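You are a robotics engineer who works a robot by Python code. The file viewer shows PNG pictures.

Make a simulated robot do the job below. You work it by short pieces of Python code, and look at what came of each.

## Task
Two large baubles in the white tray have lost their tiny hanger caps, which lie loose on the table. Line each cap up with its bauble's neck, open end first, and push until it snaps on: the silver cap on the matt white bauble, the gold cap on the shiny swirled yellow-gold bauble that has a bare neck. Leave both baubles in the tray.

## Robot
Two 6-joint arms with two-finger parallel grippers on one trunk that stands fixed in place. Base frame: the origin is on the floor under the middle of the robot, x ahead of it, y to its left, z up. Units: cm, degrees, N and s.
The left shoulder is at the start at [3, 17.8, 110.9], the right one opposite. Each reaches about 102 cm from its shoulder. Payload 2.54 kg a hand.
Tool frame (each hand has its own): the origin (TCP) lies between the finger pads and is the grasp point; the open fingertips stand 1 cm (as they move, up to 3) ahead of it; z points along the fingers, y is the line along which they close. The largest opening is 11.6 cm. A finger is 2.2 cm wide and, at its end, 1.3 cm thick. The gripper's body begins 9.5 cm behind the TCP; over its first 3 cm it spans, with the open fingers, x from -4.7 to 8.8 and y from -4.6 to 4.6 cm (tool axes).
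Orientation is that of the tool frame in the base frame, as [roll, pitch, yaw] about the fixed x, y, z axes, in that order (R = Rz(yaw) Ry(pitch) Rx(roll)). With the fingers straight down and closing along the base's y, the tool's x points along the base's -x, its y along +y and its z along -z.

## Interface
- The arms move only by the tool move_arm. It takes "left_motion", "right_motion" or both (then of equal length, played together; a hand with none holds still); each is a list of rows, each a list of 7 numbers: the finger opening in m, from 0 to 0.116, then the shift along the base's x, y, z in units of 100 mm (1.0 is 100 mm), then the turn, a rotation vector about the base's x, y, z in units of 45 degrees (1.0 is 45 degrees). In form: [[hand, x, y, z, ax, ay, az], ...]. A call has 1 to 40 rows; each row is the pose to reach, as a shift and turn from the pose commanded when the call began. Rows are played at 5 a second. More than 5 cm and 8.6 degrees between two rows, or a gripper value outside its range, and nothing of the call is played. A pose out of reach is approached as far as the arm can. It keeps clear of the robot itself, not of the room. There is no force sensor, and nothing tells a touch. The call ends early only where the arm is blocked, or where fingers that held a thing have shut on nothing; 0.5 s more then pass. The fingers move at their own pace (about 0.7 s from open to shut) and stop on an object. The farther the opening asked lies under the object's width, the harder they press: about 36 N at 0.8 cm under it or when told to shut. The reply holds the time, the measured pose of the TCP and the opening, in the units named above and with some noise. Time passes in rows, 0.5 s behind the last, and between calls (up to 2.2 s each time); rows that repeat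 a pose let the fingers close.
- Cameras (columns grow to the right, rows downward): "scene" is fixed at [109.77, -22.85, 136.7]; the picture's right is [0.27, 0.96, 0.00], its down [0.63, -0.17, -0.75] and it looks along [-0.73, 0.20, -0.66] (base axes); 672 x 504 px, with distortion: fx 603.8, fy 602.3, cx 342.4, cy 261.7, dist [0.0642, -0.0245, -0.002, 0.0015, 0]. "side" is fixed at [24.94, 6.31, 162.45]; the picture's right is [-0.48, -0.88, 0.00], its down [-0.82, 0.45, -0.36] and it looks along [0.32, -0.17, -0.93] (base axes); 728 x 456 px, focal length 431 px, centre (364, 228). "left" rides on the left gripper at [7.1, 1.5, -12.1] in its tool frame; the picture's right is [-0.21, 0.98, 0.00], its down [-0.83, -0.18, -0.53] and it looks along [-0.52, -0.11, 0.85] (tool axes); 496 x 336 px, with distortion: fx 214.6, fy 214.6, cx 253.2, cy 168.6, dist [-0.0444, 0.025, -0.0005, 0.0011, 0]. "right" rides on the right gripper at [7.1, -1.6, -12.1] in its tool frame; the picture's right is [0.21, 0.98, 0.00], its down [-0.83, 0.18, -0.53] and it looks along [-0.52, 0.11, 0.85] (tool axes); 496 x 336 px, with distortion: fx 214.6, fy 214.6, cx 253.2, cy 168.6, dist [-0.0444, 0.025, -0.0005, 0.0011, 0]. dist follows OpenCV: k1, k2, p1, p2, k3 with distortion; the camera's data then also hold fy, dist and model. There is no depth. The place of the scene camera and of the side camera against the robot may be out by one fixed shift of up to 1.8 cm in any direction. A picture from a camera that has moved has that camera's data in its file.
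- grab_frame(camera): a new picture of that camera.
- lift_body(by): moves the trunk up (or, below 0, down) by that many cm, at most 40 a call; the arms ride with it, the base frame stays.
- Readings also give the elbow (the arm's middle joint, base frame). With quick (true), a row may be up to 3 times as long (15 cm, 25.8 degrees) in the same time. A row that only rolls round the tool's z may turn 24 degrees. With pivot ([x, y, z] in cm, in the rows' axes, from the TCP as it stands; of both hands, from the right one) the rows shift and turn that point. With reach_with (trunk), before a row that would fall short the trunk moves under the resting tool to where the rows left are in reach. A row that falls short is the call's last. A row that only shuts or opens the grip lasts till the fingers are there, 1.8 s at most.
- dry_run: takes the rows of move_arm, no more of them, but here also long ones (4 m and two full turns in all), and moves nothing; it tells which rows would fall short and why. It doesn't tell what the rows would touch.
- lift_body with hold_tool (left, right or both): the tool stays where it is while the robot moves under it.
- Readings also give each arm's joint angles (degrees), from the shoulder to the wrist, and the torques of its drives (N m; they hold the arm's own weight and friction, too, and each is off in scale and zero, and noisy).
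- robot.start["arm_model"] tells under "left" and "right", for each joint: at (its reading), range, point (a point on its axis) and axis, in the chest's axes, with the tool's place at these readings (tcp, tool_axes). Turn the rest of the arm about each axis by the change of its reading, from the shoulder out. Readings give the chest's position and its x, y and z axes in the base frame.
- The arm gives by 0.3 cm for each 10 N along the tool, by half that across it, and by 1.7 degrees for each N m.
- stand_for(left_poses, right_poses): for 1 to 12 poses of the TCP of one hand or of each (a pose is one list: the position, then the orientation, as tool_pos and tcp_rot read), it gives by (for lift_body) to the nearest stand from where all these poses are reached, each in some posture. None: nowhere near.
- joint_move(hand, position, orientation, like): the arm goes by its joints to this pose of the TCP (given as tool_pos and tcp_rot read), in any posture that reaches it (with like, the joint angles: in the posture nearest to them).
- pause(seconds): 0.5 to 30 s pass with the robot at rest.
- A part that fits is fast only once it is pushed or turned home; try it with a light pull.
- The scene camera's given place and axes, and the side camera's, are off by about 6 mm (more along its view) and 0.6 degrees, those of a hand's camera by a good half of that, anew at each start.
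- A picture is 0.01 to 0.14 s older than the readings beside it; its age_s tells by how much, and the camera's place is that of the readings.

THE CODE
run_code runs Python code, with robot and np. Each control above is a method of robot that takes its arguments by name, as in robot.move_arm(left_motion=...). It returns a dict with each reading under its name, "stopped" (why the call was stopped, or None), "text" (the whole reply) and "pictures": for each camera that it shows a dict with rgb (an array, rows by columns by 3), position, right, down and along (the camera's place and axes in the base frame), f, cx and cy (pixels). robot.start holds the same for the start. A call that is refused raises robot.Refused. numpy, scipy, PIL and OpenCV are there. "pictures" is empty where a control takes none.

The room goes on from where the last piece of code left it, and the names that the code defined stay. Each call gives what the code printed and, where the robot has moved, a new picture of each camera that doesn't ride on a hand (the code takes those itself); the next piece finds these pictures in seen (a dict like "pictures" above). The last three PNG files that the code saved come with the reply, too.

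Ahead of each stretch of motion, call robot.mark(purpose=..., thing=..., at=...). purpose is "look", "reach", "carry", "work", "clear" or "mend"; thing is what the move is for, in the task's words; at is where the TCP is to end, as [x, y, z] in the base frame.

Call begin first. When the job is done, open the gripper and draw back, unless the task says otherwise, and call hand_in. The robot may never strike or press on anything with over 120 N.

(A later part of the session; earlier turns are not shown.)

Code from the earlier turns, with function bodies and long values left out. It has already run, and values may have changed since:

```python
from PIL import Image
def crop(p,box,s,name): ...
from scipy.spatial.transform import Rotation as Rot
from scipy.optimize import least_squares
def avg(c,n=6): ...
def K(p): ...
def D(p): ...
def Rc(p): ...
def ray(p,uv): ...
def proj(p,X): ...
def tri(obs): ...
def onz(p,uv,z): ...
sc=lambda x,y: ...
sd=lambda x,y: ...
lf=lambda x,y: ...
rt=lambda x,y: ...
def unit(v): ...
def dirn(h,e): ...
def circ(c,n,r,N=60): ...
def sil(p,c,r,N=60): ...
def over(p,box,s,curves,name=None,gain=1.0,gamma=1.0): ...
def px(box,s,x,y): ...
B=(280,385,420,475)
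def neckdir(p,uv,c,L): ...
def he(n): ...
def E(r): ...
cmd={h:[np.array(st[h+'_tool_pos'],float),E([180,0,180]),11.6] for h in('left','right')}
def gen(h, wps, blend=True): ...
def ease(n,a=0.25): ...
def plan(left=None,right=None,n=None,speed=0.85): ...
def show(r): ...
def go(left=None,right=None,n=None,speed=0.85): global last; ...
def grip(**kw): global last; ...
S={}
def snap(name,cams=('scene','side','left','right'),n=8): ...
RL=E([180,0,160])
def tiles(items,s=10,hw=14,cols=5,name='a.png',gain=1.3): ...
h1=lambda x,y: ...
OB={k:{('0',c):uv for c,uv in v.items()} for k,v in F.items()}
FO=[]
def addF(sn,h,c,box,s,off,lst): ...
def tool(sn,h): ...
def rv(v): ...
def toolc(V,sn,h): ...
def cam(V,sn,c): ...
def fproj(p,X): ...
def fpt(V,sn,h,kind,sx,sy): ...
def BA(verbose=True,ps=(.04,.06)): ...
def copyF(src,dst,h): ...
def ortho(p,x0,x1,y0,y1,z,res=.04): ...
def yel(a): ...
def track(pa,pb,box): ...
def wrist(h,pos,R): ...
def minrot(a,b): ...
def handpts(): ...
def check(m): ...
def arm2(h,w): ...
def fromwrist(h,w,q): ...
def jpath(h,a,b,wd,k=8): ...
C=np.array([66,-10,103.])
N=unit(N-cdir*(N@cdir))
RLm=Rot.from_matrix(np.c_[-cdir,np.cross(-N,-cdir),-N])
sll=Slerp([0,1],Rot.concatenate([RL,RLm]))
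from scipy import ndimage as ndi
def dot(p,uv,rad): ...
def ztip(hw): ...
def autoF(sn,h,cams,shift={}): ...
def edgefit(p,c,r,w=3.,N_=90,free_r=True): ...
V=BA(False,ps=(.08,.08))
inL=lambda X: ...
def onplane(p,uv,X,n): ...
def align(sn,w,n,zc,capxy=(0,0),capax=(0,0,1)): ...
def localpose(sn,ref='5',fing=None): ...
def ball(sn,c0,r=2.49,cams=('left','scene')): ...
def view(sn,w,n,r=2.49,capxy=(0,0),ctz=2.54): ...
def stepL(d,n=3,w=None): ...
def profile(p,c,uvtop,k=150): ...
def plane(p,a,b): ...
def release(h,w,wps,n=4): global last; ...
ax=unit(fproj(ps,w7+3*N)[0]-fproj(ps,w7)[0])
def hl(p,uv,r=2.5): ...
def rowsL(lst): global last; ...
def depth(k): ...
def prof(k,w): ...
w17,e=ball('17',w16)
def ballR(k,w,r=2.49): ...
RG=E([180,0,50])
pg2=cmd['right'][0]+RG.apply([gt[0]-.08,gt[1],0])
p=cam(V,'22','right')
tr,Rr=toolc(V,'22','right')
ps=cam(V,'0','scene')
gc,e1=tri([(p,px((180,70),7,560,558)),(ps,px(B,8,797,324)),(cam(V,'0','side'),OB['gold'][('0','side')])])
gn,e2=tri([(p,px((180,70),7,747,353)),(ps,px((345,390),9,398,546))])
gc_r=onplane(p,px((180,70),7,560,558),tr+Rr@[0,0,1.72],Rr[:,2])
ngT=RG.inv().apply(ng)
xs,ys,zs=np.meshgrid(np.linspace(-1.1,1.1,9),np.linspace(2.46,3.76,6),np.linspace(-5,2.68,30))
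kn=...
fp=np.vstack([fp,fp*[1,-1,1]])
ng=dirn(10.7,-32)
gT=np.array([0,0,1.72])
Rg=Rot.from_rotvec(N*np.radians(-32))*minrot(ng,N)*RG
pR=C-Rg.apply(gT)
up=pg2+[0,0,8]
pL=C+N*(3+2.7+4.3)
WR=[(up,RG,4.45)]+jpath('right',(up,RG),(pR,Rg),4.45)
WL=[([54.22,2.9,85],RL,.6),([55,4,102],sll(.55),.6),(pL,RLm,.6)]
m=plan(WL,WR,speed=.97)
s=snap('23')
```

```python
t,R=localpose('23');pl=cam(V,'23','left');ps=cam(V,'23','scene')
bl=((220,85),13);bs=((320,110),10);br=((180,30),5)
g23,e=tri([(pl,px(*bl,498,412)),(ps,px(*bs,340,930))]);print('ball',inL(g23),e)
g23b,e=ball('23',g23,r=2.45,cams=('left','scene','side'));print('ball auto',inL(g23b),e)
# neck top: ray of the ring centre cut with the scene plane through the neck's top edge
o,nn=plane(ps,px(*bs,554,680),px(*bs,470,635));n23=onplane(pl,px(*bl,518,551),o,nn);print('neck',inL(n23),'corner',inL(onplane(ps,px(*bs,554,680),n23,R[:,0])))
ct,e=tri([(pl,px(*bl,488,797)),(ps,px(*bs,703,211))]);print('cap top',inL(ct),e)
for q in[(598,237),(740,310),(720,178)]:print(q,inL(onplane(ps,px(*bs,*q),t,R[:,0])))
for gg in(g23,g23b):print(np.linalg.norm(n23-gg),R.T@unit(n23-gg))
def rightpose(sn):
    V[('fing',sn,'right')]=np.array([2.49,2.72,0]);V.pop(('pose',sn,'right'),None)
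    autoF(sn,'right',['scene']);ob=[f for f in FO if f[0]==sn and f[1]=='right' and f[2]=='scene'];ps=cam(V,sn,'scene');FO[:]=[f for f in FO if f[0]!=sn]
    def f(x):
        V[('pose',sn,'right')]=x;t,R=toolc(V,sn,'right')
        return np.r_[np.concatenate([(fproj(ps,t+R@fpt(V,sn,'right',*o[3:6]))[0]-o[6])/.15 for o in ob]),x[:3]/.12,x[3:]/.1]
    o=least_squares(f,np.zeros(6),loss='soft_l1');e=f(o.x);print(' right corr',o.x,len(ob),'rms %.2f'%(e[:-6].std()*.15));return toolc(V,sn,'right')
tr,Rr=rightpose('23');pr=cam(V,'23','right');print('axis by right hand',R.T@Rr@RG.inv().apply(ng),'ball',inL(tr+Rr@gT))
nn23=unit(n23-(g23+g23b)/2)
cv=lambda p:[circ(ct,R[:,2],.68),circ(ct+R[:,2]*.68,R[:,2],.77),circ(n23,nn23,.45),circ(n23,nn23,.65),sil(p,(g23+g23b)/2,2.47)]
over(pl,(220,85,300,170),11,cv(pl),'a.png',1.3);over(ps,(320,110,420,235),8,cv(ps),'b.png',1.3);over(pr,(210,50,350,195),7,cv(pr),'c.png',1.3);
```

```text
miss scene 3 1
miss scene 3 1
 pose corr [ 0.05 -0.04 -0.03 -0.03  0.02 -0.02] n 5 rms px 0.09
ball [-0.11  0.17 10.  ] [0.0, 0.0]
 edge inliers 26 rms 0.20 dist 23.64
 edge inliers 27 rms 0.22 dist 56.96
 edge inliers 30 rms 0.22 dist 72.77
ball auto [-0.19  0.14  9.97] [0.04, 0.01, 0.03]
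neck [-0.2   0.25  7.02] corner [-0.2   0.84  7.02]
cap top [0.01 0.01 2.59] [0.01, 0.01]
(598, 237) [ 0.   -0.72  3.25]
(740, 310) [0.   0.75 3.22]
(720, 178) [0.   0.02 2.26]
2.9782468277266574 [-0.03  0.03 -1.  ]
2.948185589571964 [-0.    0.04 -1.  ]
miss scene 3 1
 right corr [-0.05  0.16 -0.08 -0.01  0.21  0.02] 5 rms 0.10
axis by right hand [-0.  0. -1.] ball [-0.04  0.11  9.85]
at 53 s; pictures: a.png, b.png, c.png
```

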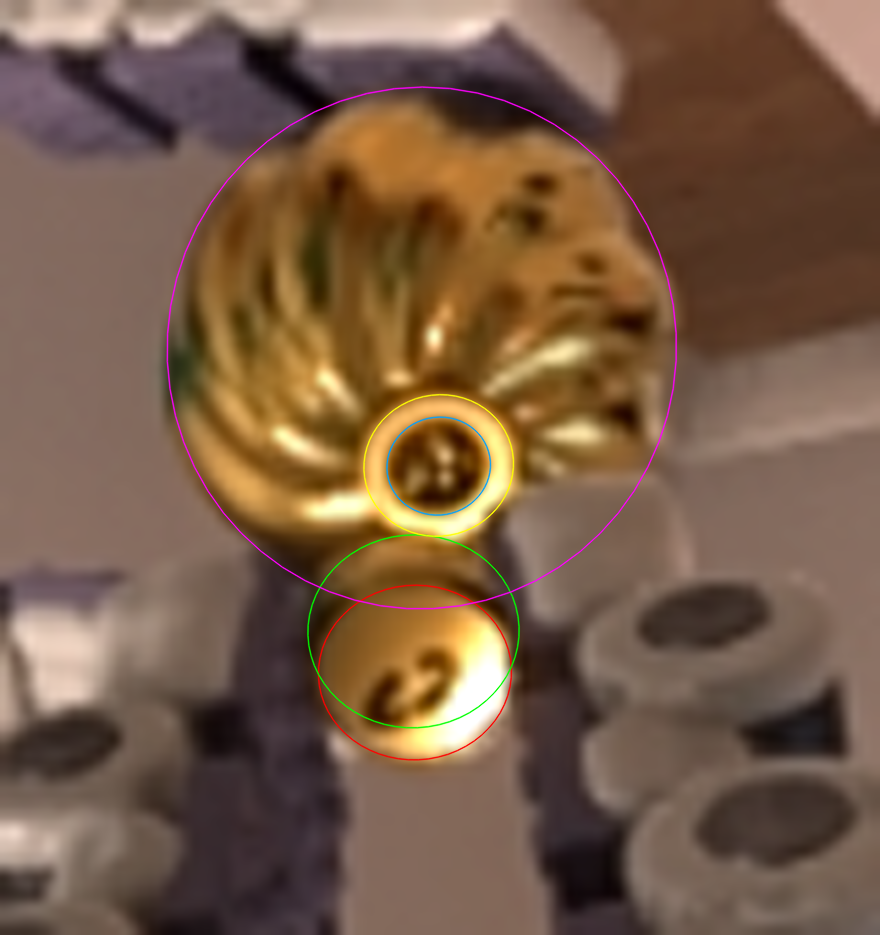

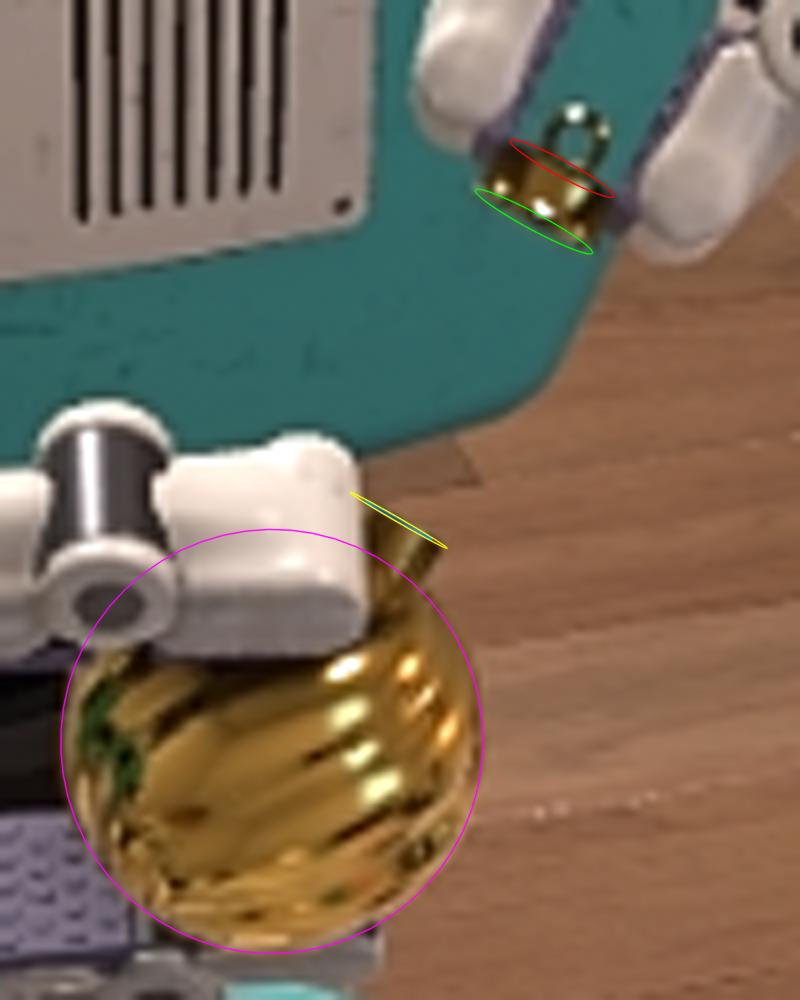

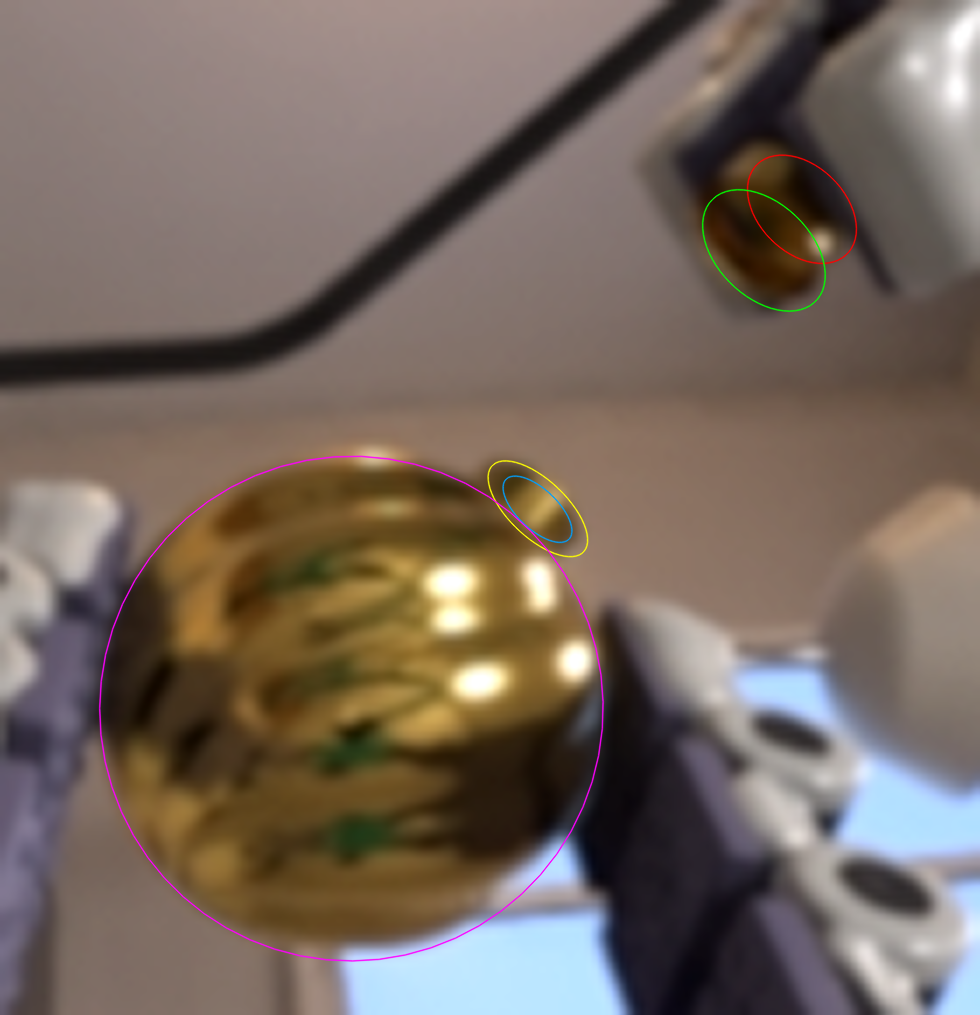

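```python
nax=R@unit([-.012,.026,-1]);dR=minrot(-R[:,2],nax)
R2=dR.as_matrix()@R;t2=n23-R2@[.01,.01,3.58]
W=[(cmd['left'][0]+t2-t,dR*cmd['left'][1],.6)]
robot.mark(purpose='carry',thing='gold cap, lined up with the neck of the swirled yellow-gold bauble',at=[float(x) for x in W[0][0]])
go(W,n=5)
def gview(k,neck=None):
    global t,R
    t,R=localpose(k);ps=cam(V,k,'scene');pr=dict(cam(V,'23','right'),rgb=S[k]['right']['rgb']);pl=cam(V,k,'left')
    sh,q=track(S['23']['scene'],S[k]['scene'],(300,165,350,195));print('right finger shift px',sh,q,'axial N',sh@ax*13.7/4.66)
    nk=onplane(ps,fproj(ps,n23)[0]+sh,n23,R[:,0]);print('neck in left tool (x by readings)',inL(nk))
    ct=t+R@[.01,.01,2.56];cv=lambda p:[circ(ct,R[:,2],.68),circ(ct+R[:,2]*.68,R[:,2],.77),circ(nk,nax,.45),circ(nk,nax,.65)]
    a=[over(ps,(345,145,400,200),9,c,None,1.5) for c in([],cv(ps))]
    b=[over(pr,(262,88,317,143),9,c,None,1.6) for c in([],cv(pr))]
    c_=[over(pl,(217,92,300,175),5.964,c,None,1.3) for c in([],cv(pl)+[sil(pl,(g23+g23b)/2+nk-n23,2.47)])]
    Image.fromarray(np.hstack([np.vstack(a),np.vstack(b),np.vstack(c_)])).save('a.png');return nk
s=snap('24');gview('24');
```

```text
t 54.8 stopped None chest [0.43, -0.0, 110.7]
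left [63.59, -5.97, 107.94] [-151.9, 35.1, 163.4] w 1.43 | err [-0.34  0.03  0.16] [ 0.01 -0.11  0.16]
   q [-9.9, 24.5, 0.0, 121.6, 36.2, 63.2, -24.7] tau [-1.58, -20.78, 0.56, -13.12, 1.04, -0.77, 0.22]
right [65.46, -11.54, 103.27] [85.2, -14.3, 167.1] w 4.91 | err [-0.12  0.12  0.41] [-0.17  0.05  0.2 ]
   q [17.2, 59.9, 0.0, 146.1, 94.7, 93.0, 14.4] tau [-0.63, -26.32, 1.13, -5.04, 2.21, 0.25, 0.15]
miss scene 3 -1
miss scene 3 1
miss scene 3 1
 pose corr [-0.01  0.04 -0.12  0.01 -0.01  0.01] n 5 rms px 0.08
right finger shift px [-0.12  0.  ] 0.9970643520355225 axial N -0.17228584626834026
neck in left tool (x by readings) [-0.06 -0.05  3.66]
at 55 s; pictures: scene, side, a.png
```

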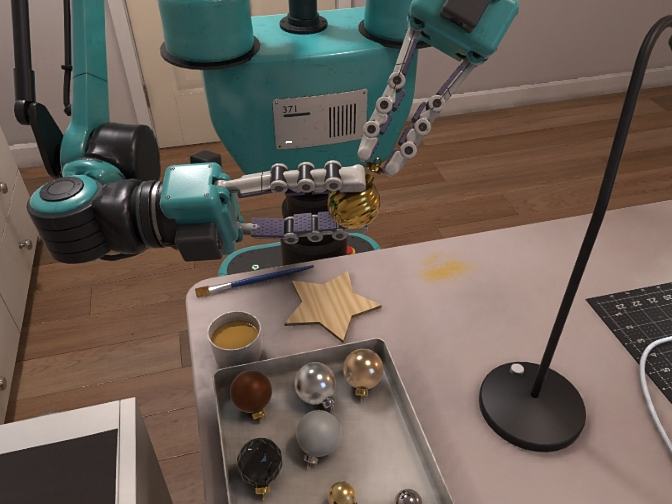

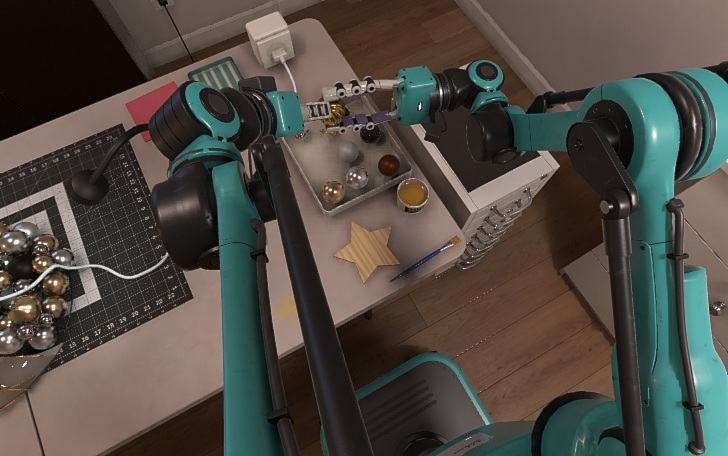

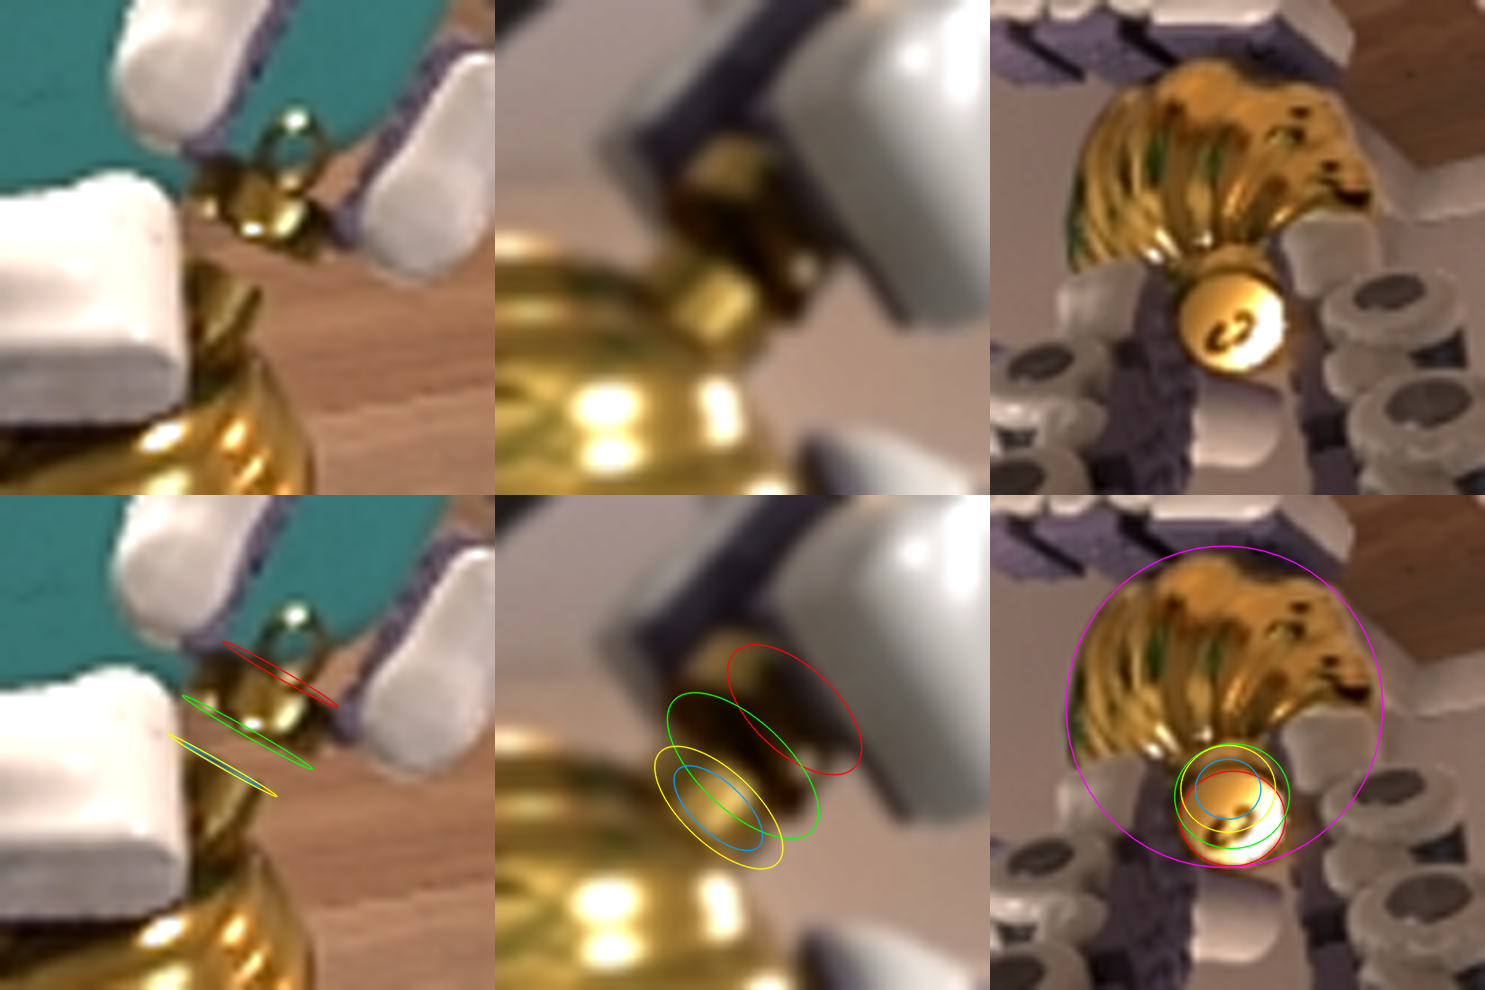

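```python
def xfit(k,nk):
    g0=(g23+g23b)/2;p0=cam(V,'23','left');p1=cam(V,k,'left');t,R=toolc(V,k,'left')
    v=unit(g0-p0['position']);a=unit(np.cross(v,R[:,1]));a*=np.sign(a@R[:,0]);b=np.cross(v,a)
    pts=np.array([g0+r*(np.cos(th)*a+np.sin(th)*b)-v*.3 for r in np.arange(2.05,2.8,.03) for th in np.radians(np.arange(-92,92,1))])
    def smp(p,X):
        uv=fproj(p,X);im=p['rgb'].astype(float);c=np.array([ndi.map_coordinates(im[...,i],[uv[:,1],uv[:,0]],order=1) for i in range(3)])
        y=(c[1]-c[2])/(c[1]+c[2]+10);return (y-y.mean())/y.std()
    s0=smp(p0,pts);best=max(((s0*smp(p1,pts+nk-n23+R@[dx,dy,0])).mean(),dx,dy) for dx in np.arange(-.3,.3,.02) for dy in np.arange(-.2,.2,.02))
    print('ncc %.3f'%best[0],'neck in left tool',R.T@(nk-t)+[best[1],best[2],0])
xfit('24',n23)
```

```text
ncc 0.958 neck in left tool [-0.06 -0.06  3.66]
at 55 s; pictures: none, as the robot has not moved
```

```python
robot.mark(purpose='work',thing='push the gold cap onto the swirled yellow-gold bauble',at=[float(x) for x in stepL([-.06,-.04,1.6])[0][0]])
go(stepL([-.06,-.04,.25])+stepL([-.06,-.04,.6]),n=3)
s=snap('25');nk=gview('25');xfit('25',nk)
```

```text
t 55.7 stopped None chest [0.43, -0.0, 110.7]
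left [63.92, -6.23, 107.57] [-151.9, 35.1, 163.4] w 1.43 | err [-0.25  0.17  0.17] [ 0.01 -0.11  0.16]
   q [-10.2, 25.2, 0.0, 121.9, 36.1, 63.0, -24.4] tau [-1.56, -21.11, 0.35, -13.44, 1.13, -0.77, 0.27]
right [65.47, -11.54, 103.27] [85.2, -14.3, 167.1] w 4.91 | err [-0.11  0.12  0.41] [-0.17  0.05  0.2 ]
   q [17.2, 59.9, 0.0, 146.1, 94.7, 93.0, 14.4] tau [-0.39, -26.64, 0.88, -5.11, 2.14, 0.23, 0.2]
miss scene 3 1
miss scene 3 1
 pose corr [ 0.05 -0.07 -0.01 -0.02  0.01 -0.02] n 5 rms px 0.06
right finger shift px [-0.12  0.12] 0.9959951043128967 axial N -0.49688706472666955
neck in left tool (x by readings) [ 0.12 -0.01  3.12]
ncc 0.959 neck in left tool [ 0.06 -0.03  3.12]
at 56 s; pictures: scene, side, a.png
```

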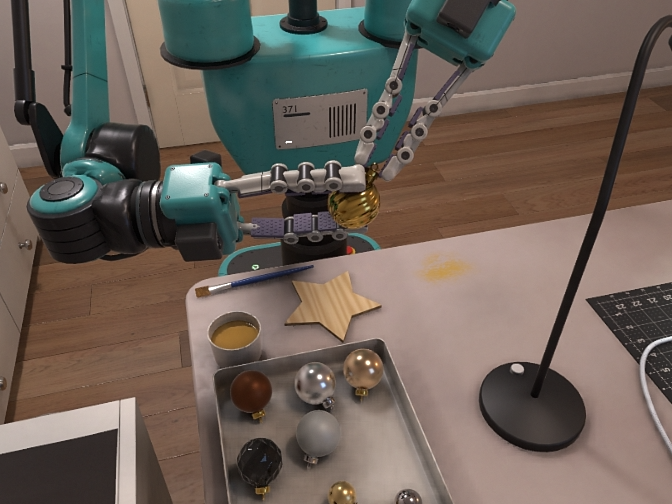

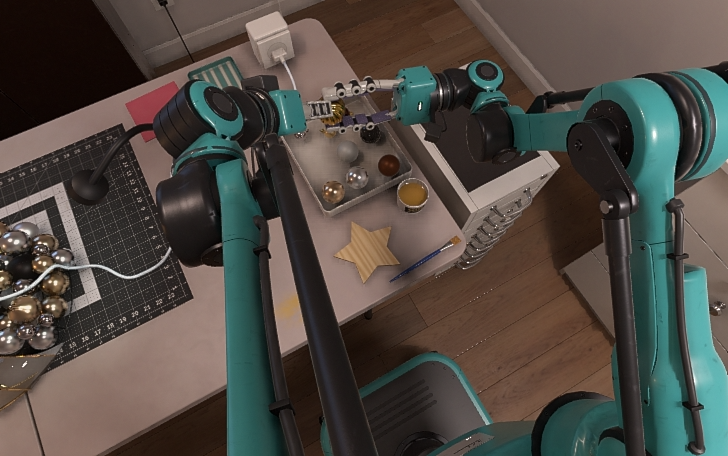

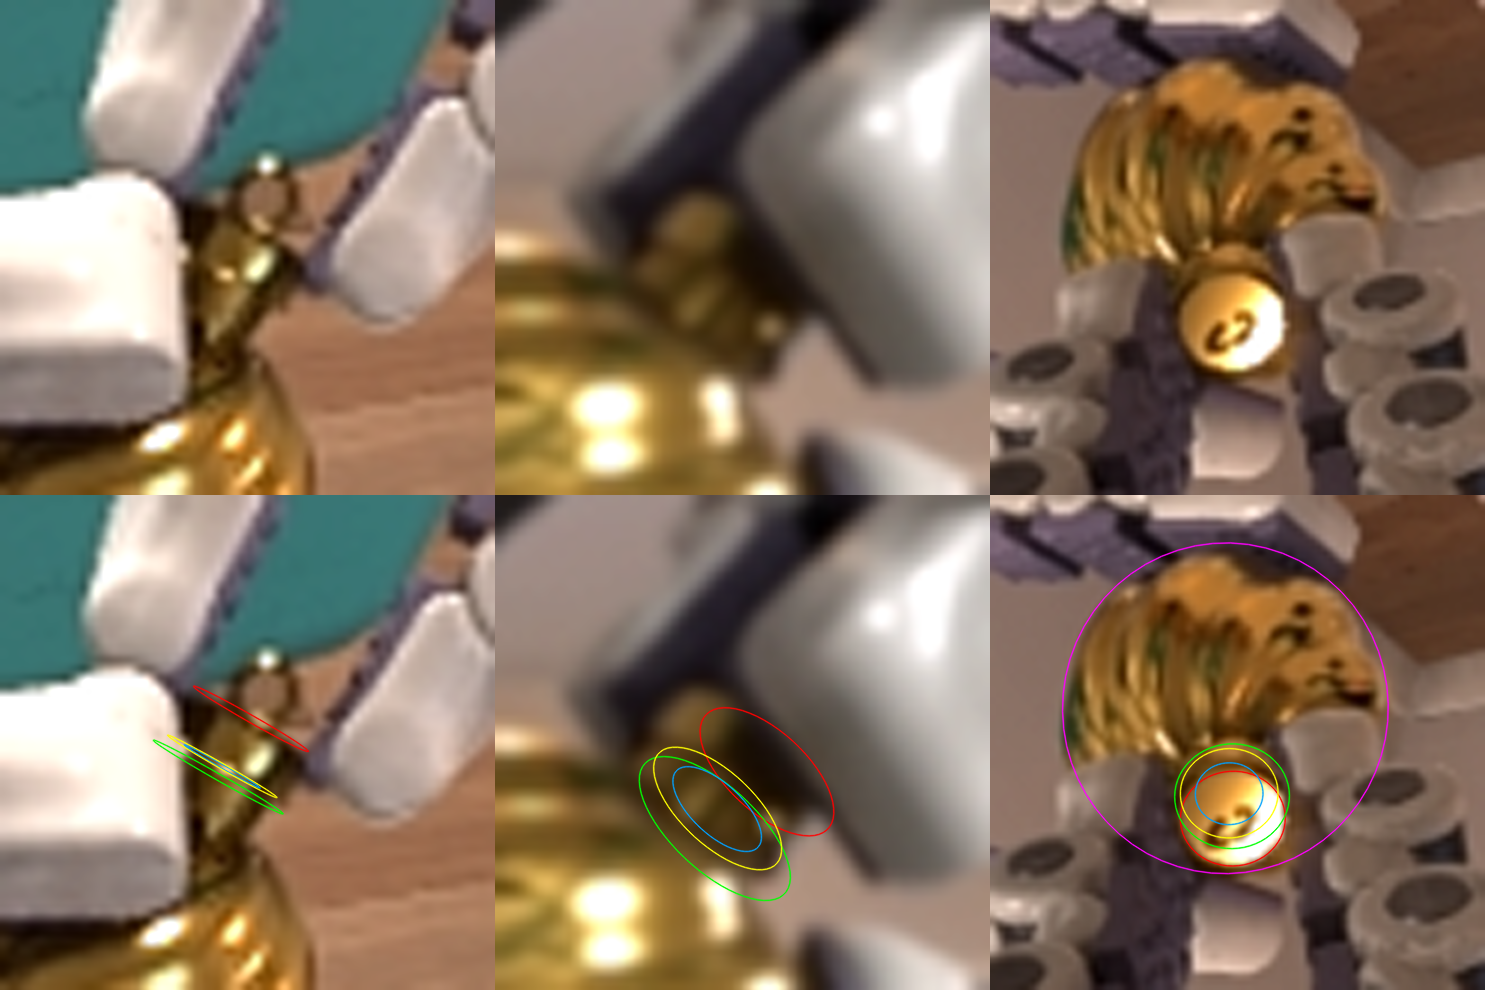

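```python
go(stepL([.03,-.02,1.2]),n=5)
s=snap('26');nk=gview('26');xfit('26',nk)
print('ball slip in right cam',track(S['25']['right'],s['right'],(226,150,285,190)))
```

```text
t 56.9 stopped None chest [0.43, -0.0, 110.7]
left [64.12, -6.8, 107.07] [-151.7, 35.1, 163.4] w 1.43 | err [-0.43  0.33  0.55] [-0.15 -0.06  0.04]
   q [-10.6, 26.2, 0.0, 122.5, 36.0, 62.7, -24.0] tau [-5.84, -17.56, 0.5, -10.46, 0.5, -0.38, 0.25]
right [65.67, -11.77, 102.78] [85.6, -14.4, 166.4] w 4.91 | err [ 0.09 -0.11 -0.08] [-0.53  0.24 -0.4 ]
   q [17.4, 60.1, 0.0, 146.3, 94.3, 92.8, 14.4] tau [-4.82, -31.17, 1.05, -5.6, 5.11, 1.61, 0.14]
miss scene 3 1
miss scene 3 1
 pose corr [0.   0.01 0.11 0.   0.   0.  ] n 5 rms px 0.07
right finger shift px [-2.88  4.62] 0.9854452610015869 axial N -15.97281954713001
neck in left tool (x by readings) [0.07 0.01 2.83]
ncc 0.956 neck in left tool [ 0.11 -0.03  2.83]
ball slip in right cam (array([-0.12,  0.62]), 0.9822854995727539)
at 57 s; pictures: scene, side, a.png
```

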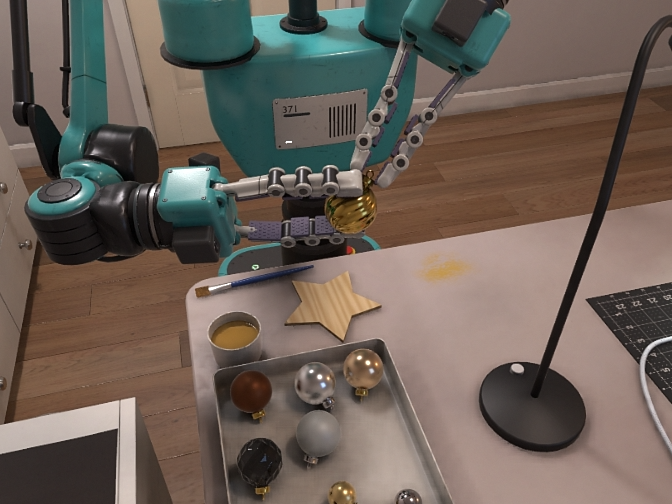

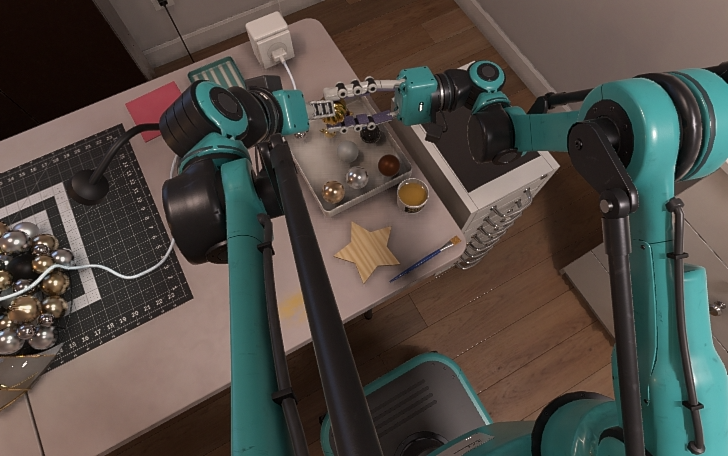

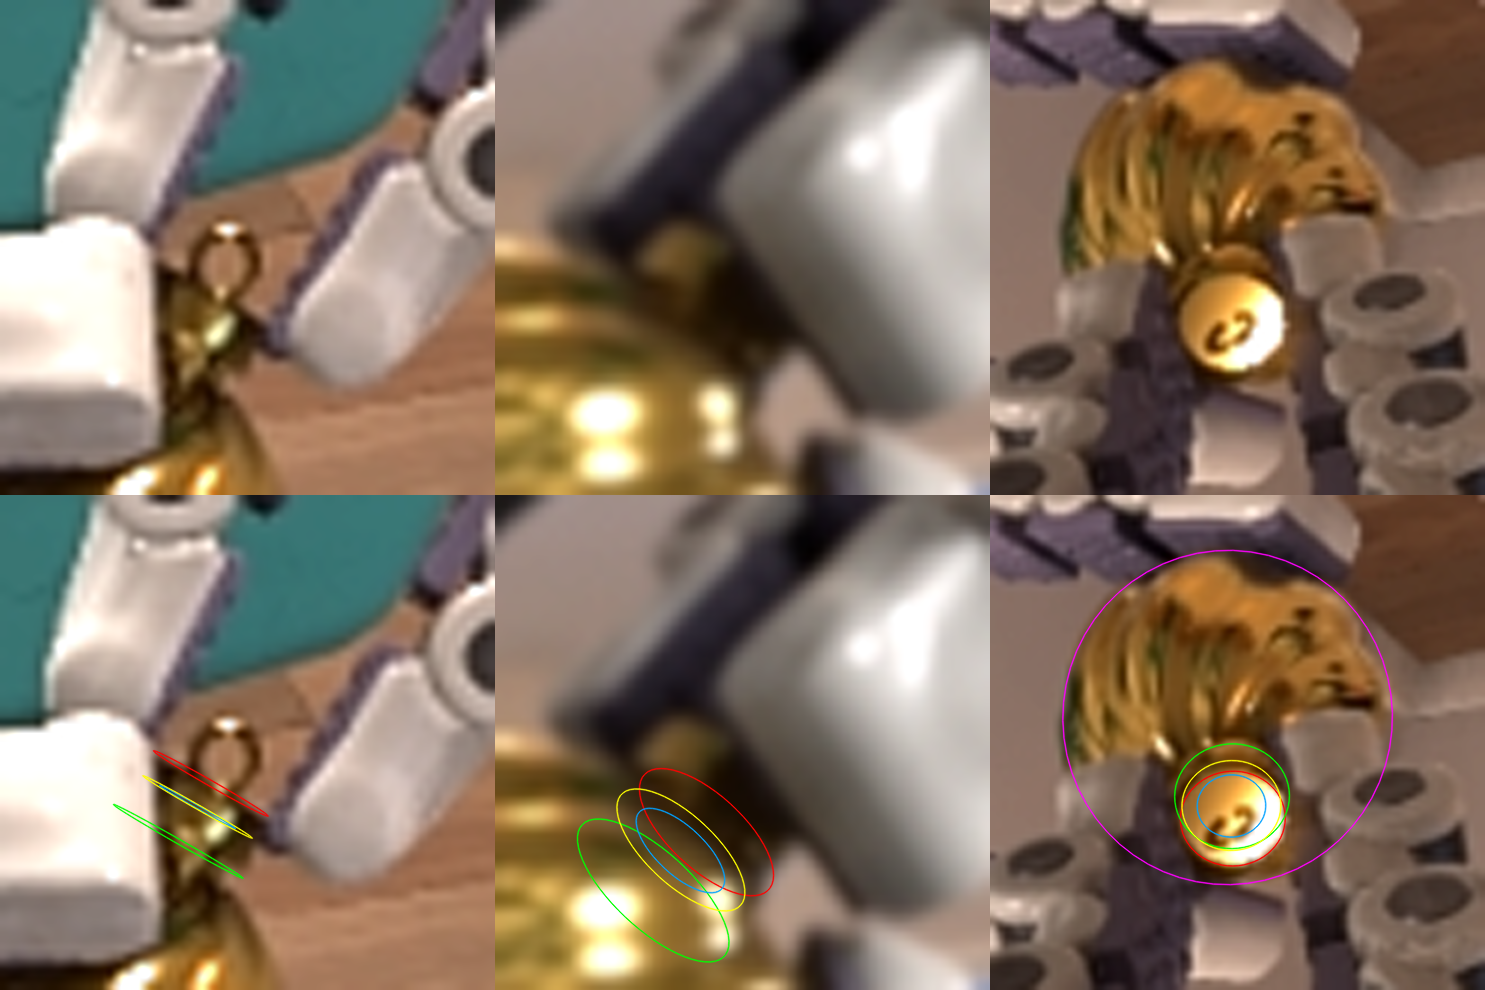

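```python
def ballshift(k):
    ps=cam(V,'23','scene');g0=(g23+g23b)/2;u0=fproj(ps,g0)[0]
    pts=np.array([u0+r*np.array([np.cos(a),np.sin(a)]) for r in np.arange(22.5,29,.3) for a in np.radians(np.arange(-30,200,1.5))])
    def smp(p,uv):
        im=p['rgb'].astype(float);c=np.array([ndi.map_coordinates(im[...,i],[uv[:,1],uv[:,0]],order=1) for i in range(3)])
        y=np.r_[c[1]-c[2]-(c[1]-c[2]).mean(),.4*(c[1]-c[1].mean())];return y/y.std()
    s0=smp(S['23']['scene'],pts);sh=track(S['23']['scene'],S[k]['scene'],(300,165,350,195))[0]
    b=max(((s0*smp(S[k]['scene'],pts+sh+[dx,dy])).mean(),dx,dy) for dx in np.arange(-1.5,1.5,.1) for dy in np.arange(-1.5,1.5,.1))
    sh=sh+b[1:];t,R=toolc(V,k,'left');nk=onplane(ps,fproj(ps,n23)[0]+sh,n23,R[:,0])
    print(k,'ncc %.3f'%b[0],'ball shift',sh,'neck in left',R.T@(nk-t));return nk
nk25=ballshift('25');nk26=ballshift('26')
def gprof(k,nk):
    pk=cam(V,k,'scene');c=nk-nax*2.95;return profile(pk,c,fproj(pk,nk)[0])
Image.fromarray(np.hstack([prof('17',w17),gprof('24',n23),gprof('25',nk25),gprof('26',nk26)])).save('b.png')
```

```text
25 ncc 0.985 ball shift [-0.02  0.03] neck in left [ 0.12 -0.    3.11]
26 ncc 0.951 ball shift [-3.07  4.83] neck in left [0.07 0.   2.86]
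at 57 s; pictures: b.png
```

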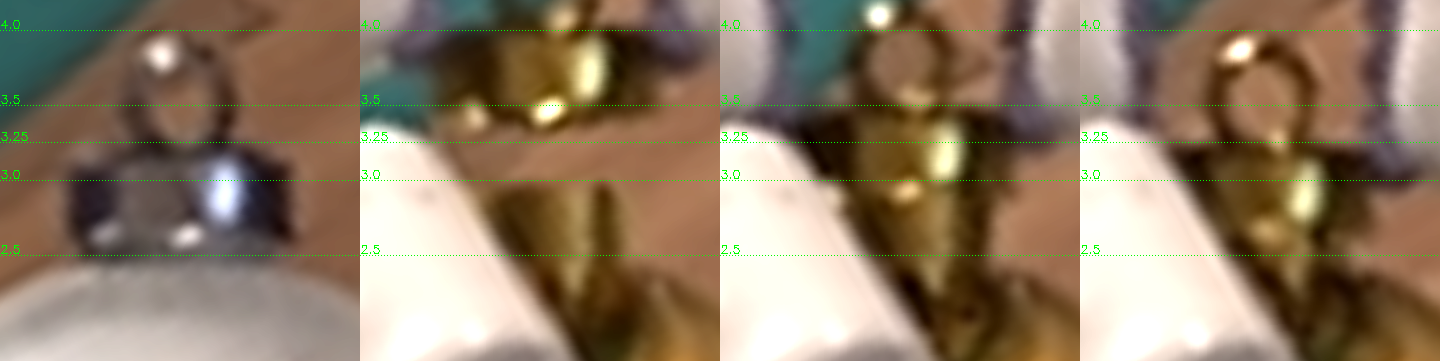

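```python
robot.mark(purpose='work',thing='light pull on the gold cap to check that it has snapped on',at=[float(x) for x in stepL([0,0,-1.07])[0][0]])
rowsL([(.6,np.array([0,0,z])) for z in(-.35,-.8,-1.02,-1.07)])
s=snap('27');nk=gview('27');nk27=ballshift('27')
Image.fromarray(np.hstack([prof('17',w17),gprof('26',nk26),gprof('27',nk27)])).save('b.png')
```

```text
t 58.0 stopped None chest [0.43, -0.0, 110.7]
left [64.03, -6.45, 107.48] [-151.7, 35.2, 163.5] w 1.43 | err [-0.15  0.04  0.18] [-0.18 -0.16  0.14]
   q [-10.4, 25.6, 0.0, 122.1, 36.1, 62.8, -24.3] tau [-0.8, -22.42, 0.65, -12.85, 0.76, 0.0, 0.18]
right [65.41, -11.48, 103.09] [85.0, -14.2, 167.1] w 4.91 | err [-0.17  0.18  0.23] [-0.01 -0.09  0.15]
   q [17.1, 60.0, 0.0, 146.3, 94.8, 92.9, 14.3] tau [0.26, -26.78, 0.75, -5.41, 2.68, -0.3, 0.2]
miss scene 3 -1
miss scene 3 1
 pose corr [ 0.04  0.08 -0.17 -0.04  0.01 -0.01] n 6 rms px 0.17
right finger shift px [0.12 0.5 ] 0.9910719394683838 axial N -1.126119027564977
neck in left tool (x by readings) [0.07 0.06 2.85]
27 ncc 0.978 ball shift [-0.07  0.8 ] neck in left [0.07 0.06 2.88]
at 58 s; pictures: scene, side, a.png, b.png
```

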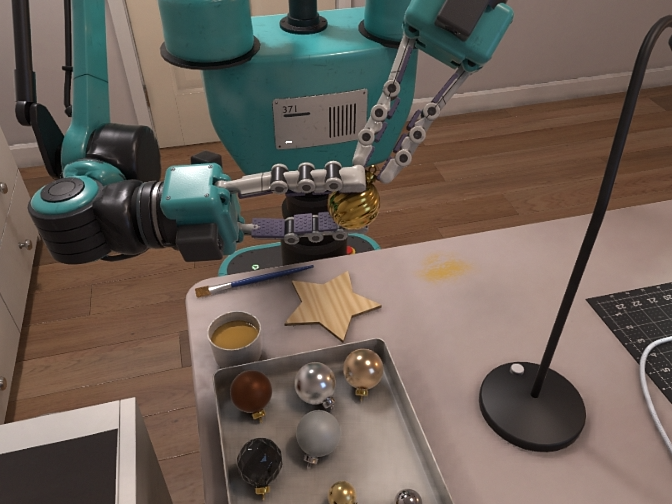

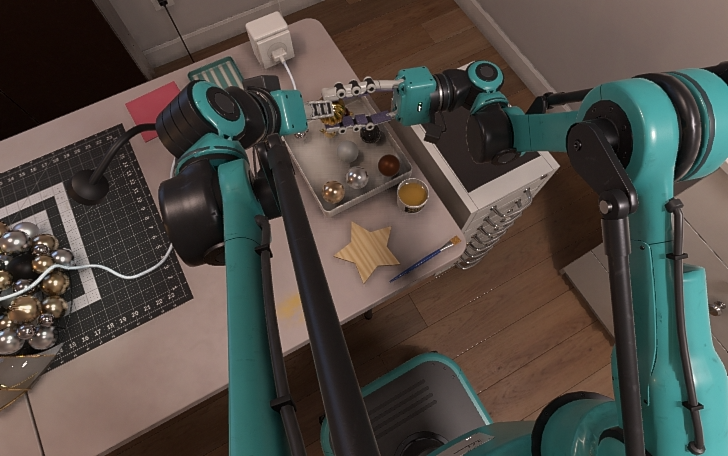

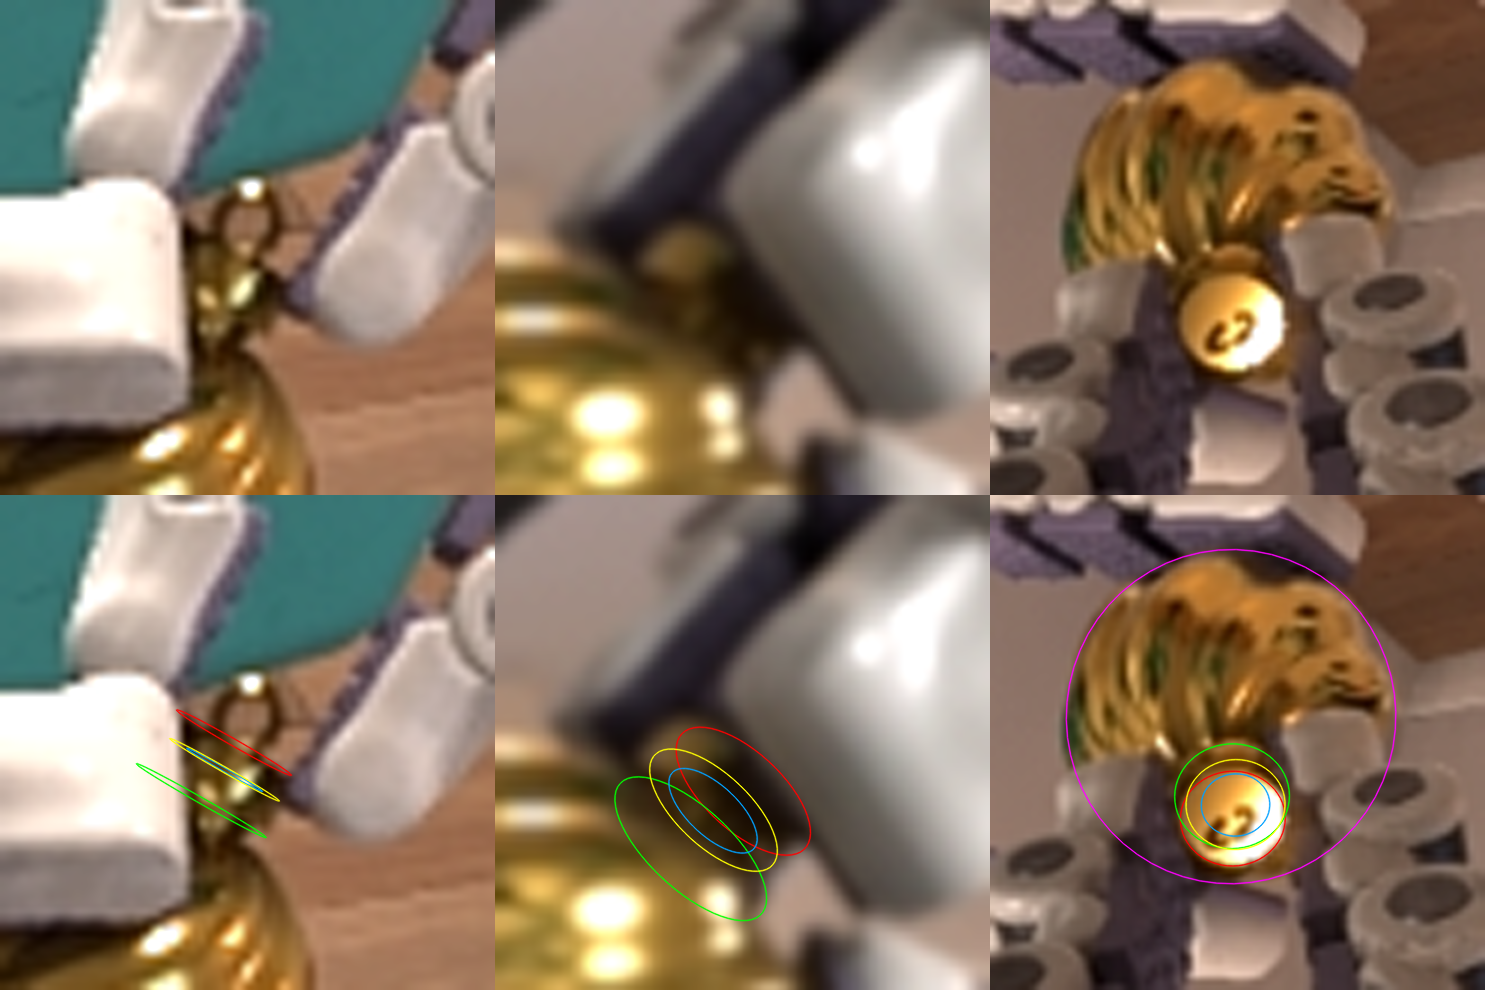

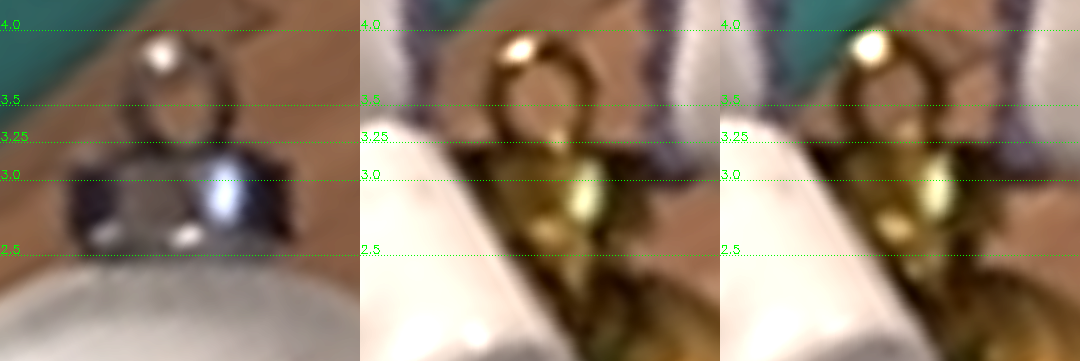

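```python
rowsL([(.6,np.array([0,-.04,z])) for z in(-.2,-.24)])
s=snap('28');nk=gview('28');nk28=ballshift('28')
print('left finger in right cam vs pressed',track(S['26']['right'],s['right'],(287,98,315,135)))
Image.fromarray(np.hstack([prof('17',w17),gprof('26',nk26),gprof('27',nk27),gprof('28',nk28)])).save('b.png')
```

```text
t 58.8 stopped None chest [0.42, 0.01, 110.7]
left [63.97, -6.37, 107.69] [-151.9, 35.1, 163.4] w 1.43 | err [-0.11  0.    0.21] [ 0.01 -0.11  0.16]
   q [-10.2, 25.1, 0.0, 121.8, 36.0, 63.0, -24.4] tau [-0.34, -21.88, 0.74, -13.9, 1.09, -0.58, 0.2]
right [65.56, -11.59, 103.11] [85.0, -14.4, 167.0] w 4.91 | err [-0.02  0.07  0.25] [0.04 0.11 0.05]
   q [17.2, 60.0, 0.0, 146.3, 94.9, 92.8, 14.5] tau [0.15, -26.33, 1.25, -5.28, 2.25, 0.05, 0.15]
 pose corr [ 0.04 -0.04 -0.01 -0.02  0.01 -0.01] n 6 rms px 0.07
right finger shift px [-0.75  0.5 ] 0.9891052842140198 axial N -2.3321199514433584
neck in left tool (x by readings) [0.11 0.01 3.23]
28 ncc 0.971 ball shift [-0.85  0.8 ] neck in left [0.11 0.02 3.26]
left finger in right cam vs pressed (array([ 3.  , -4.62]), 0.979977548122406)
at 59 s; pictures: scene, side, a.png, b.png
```

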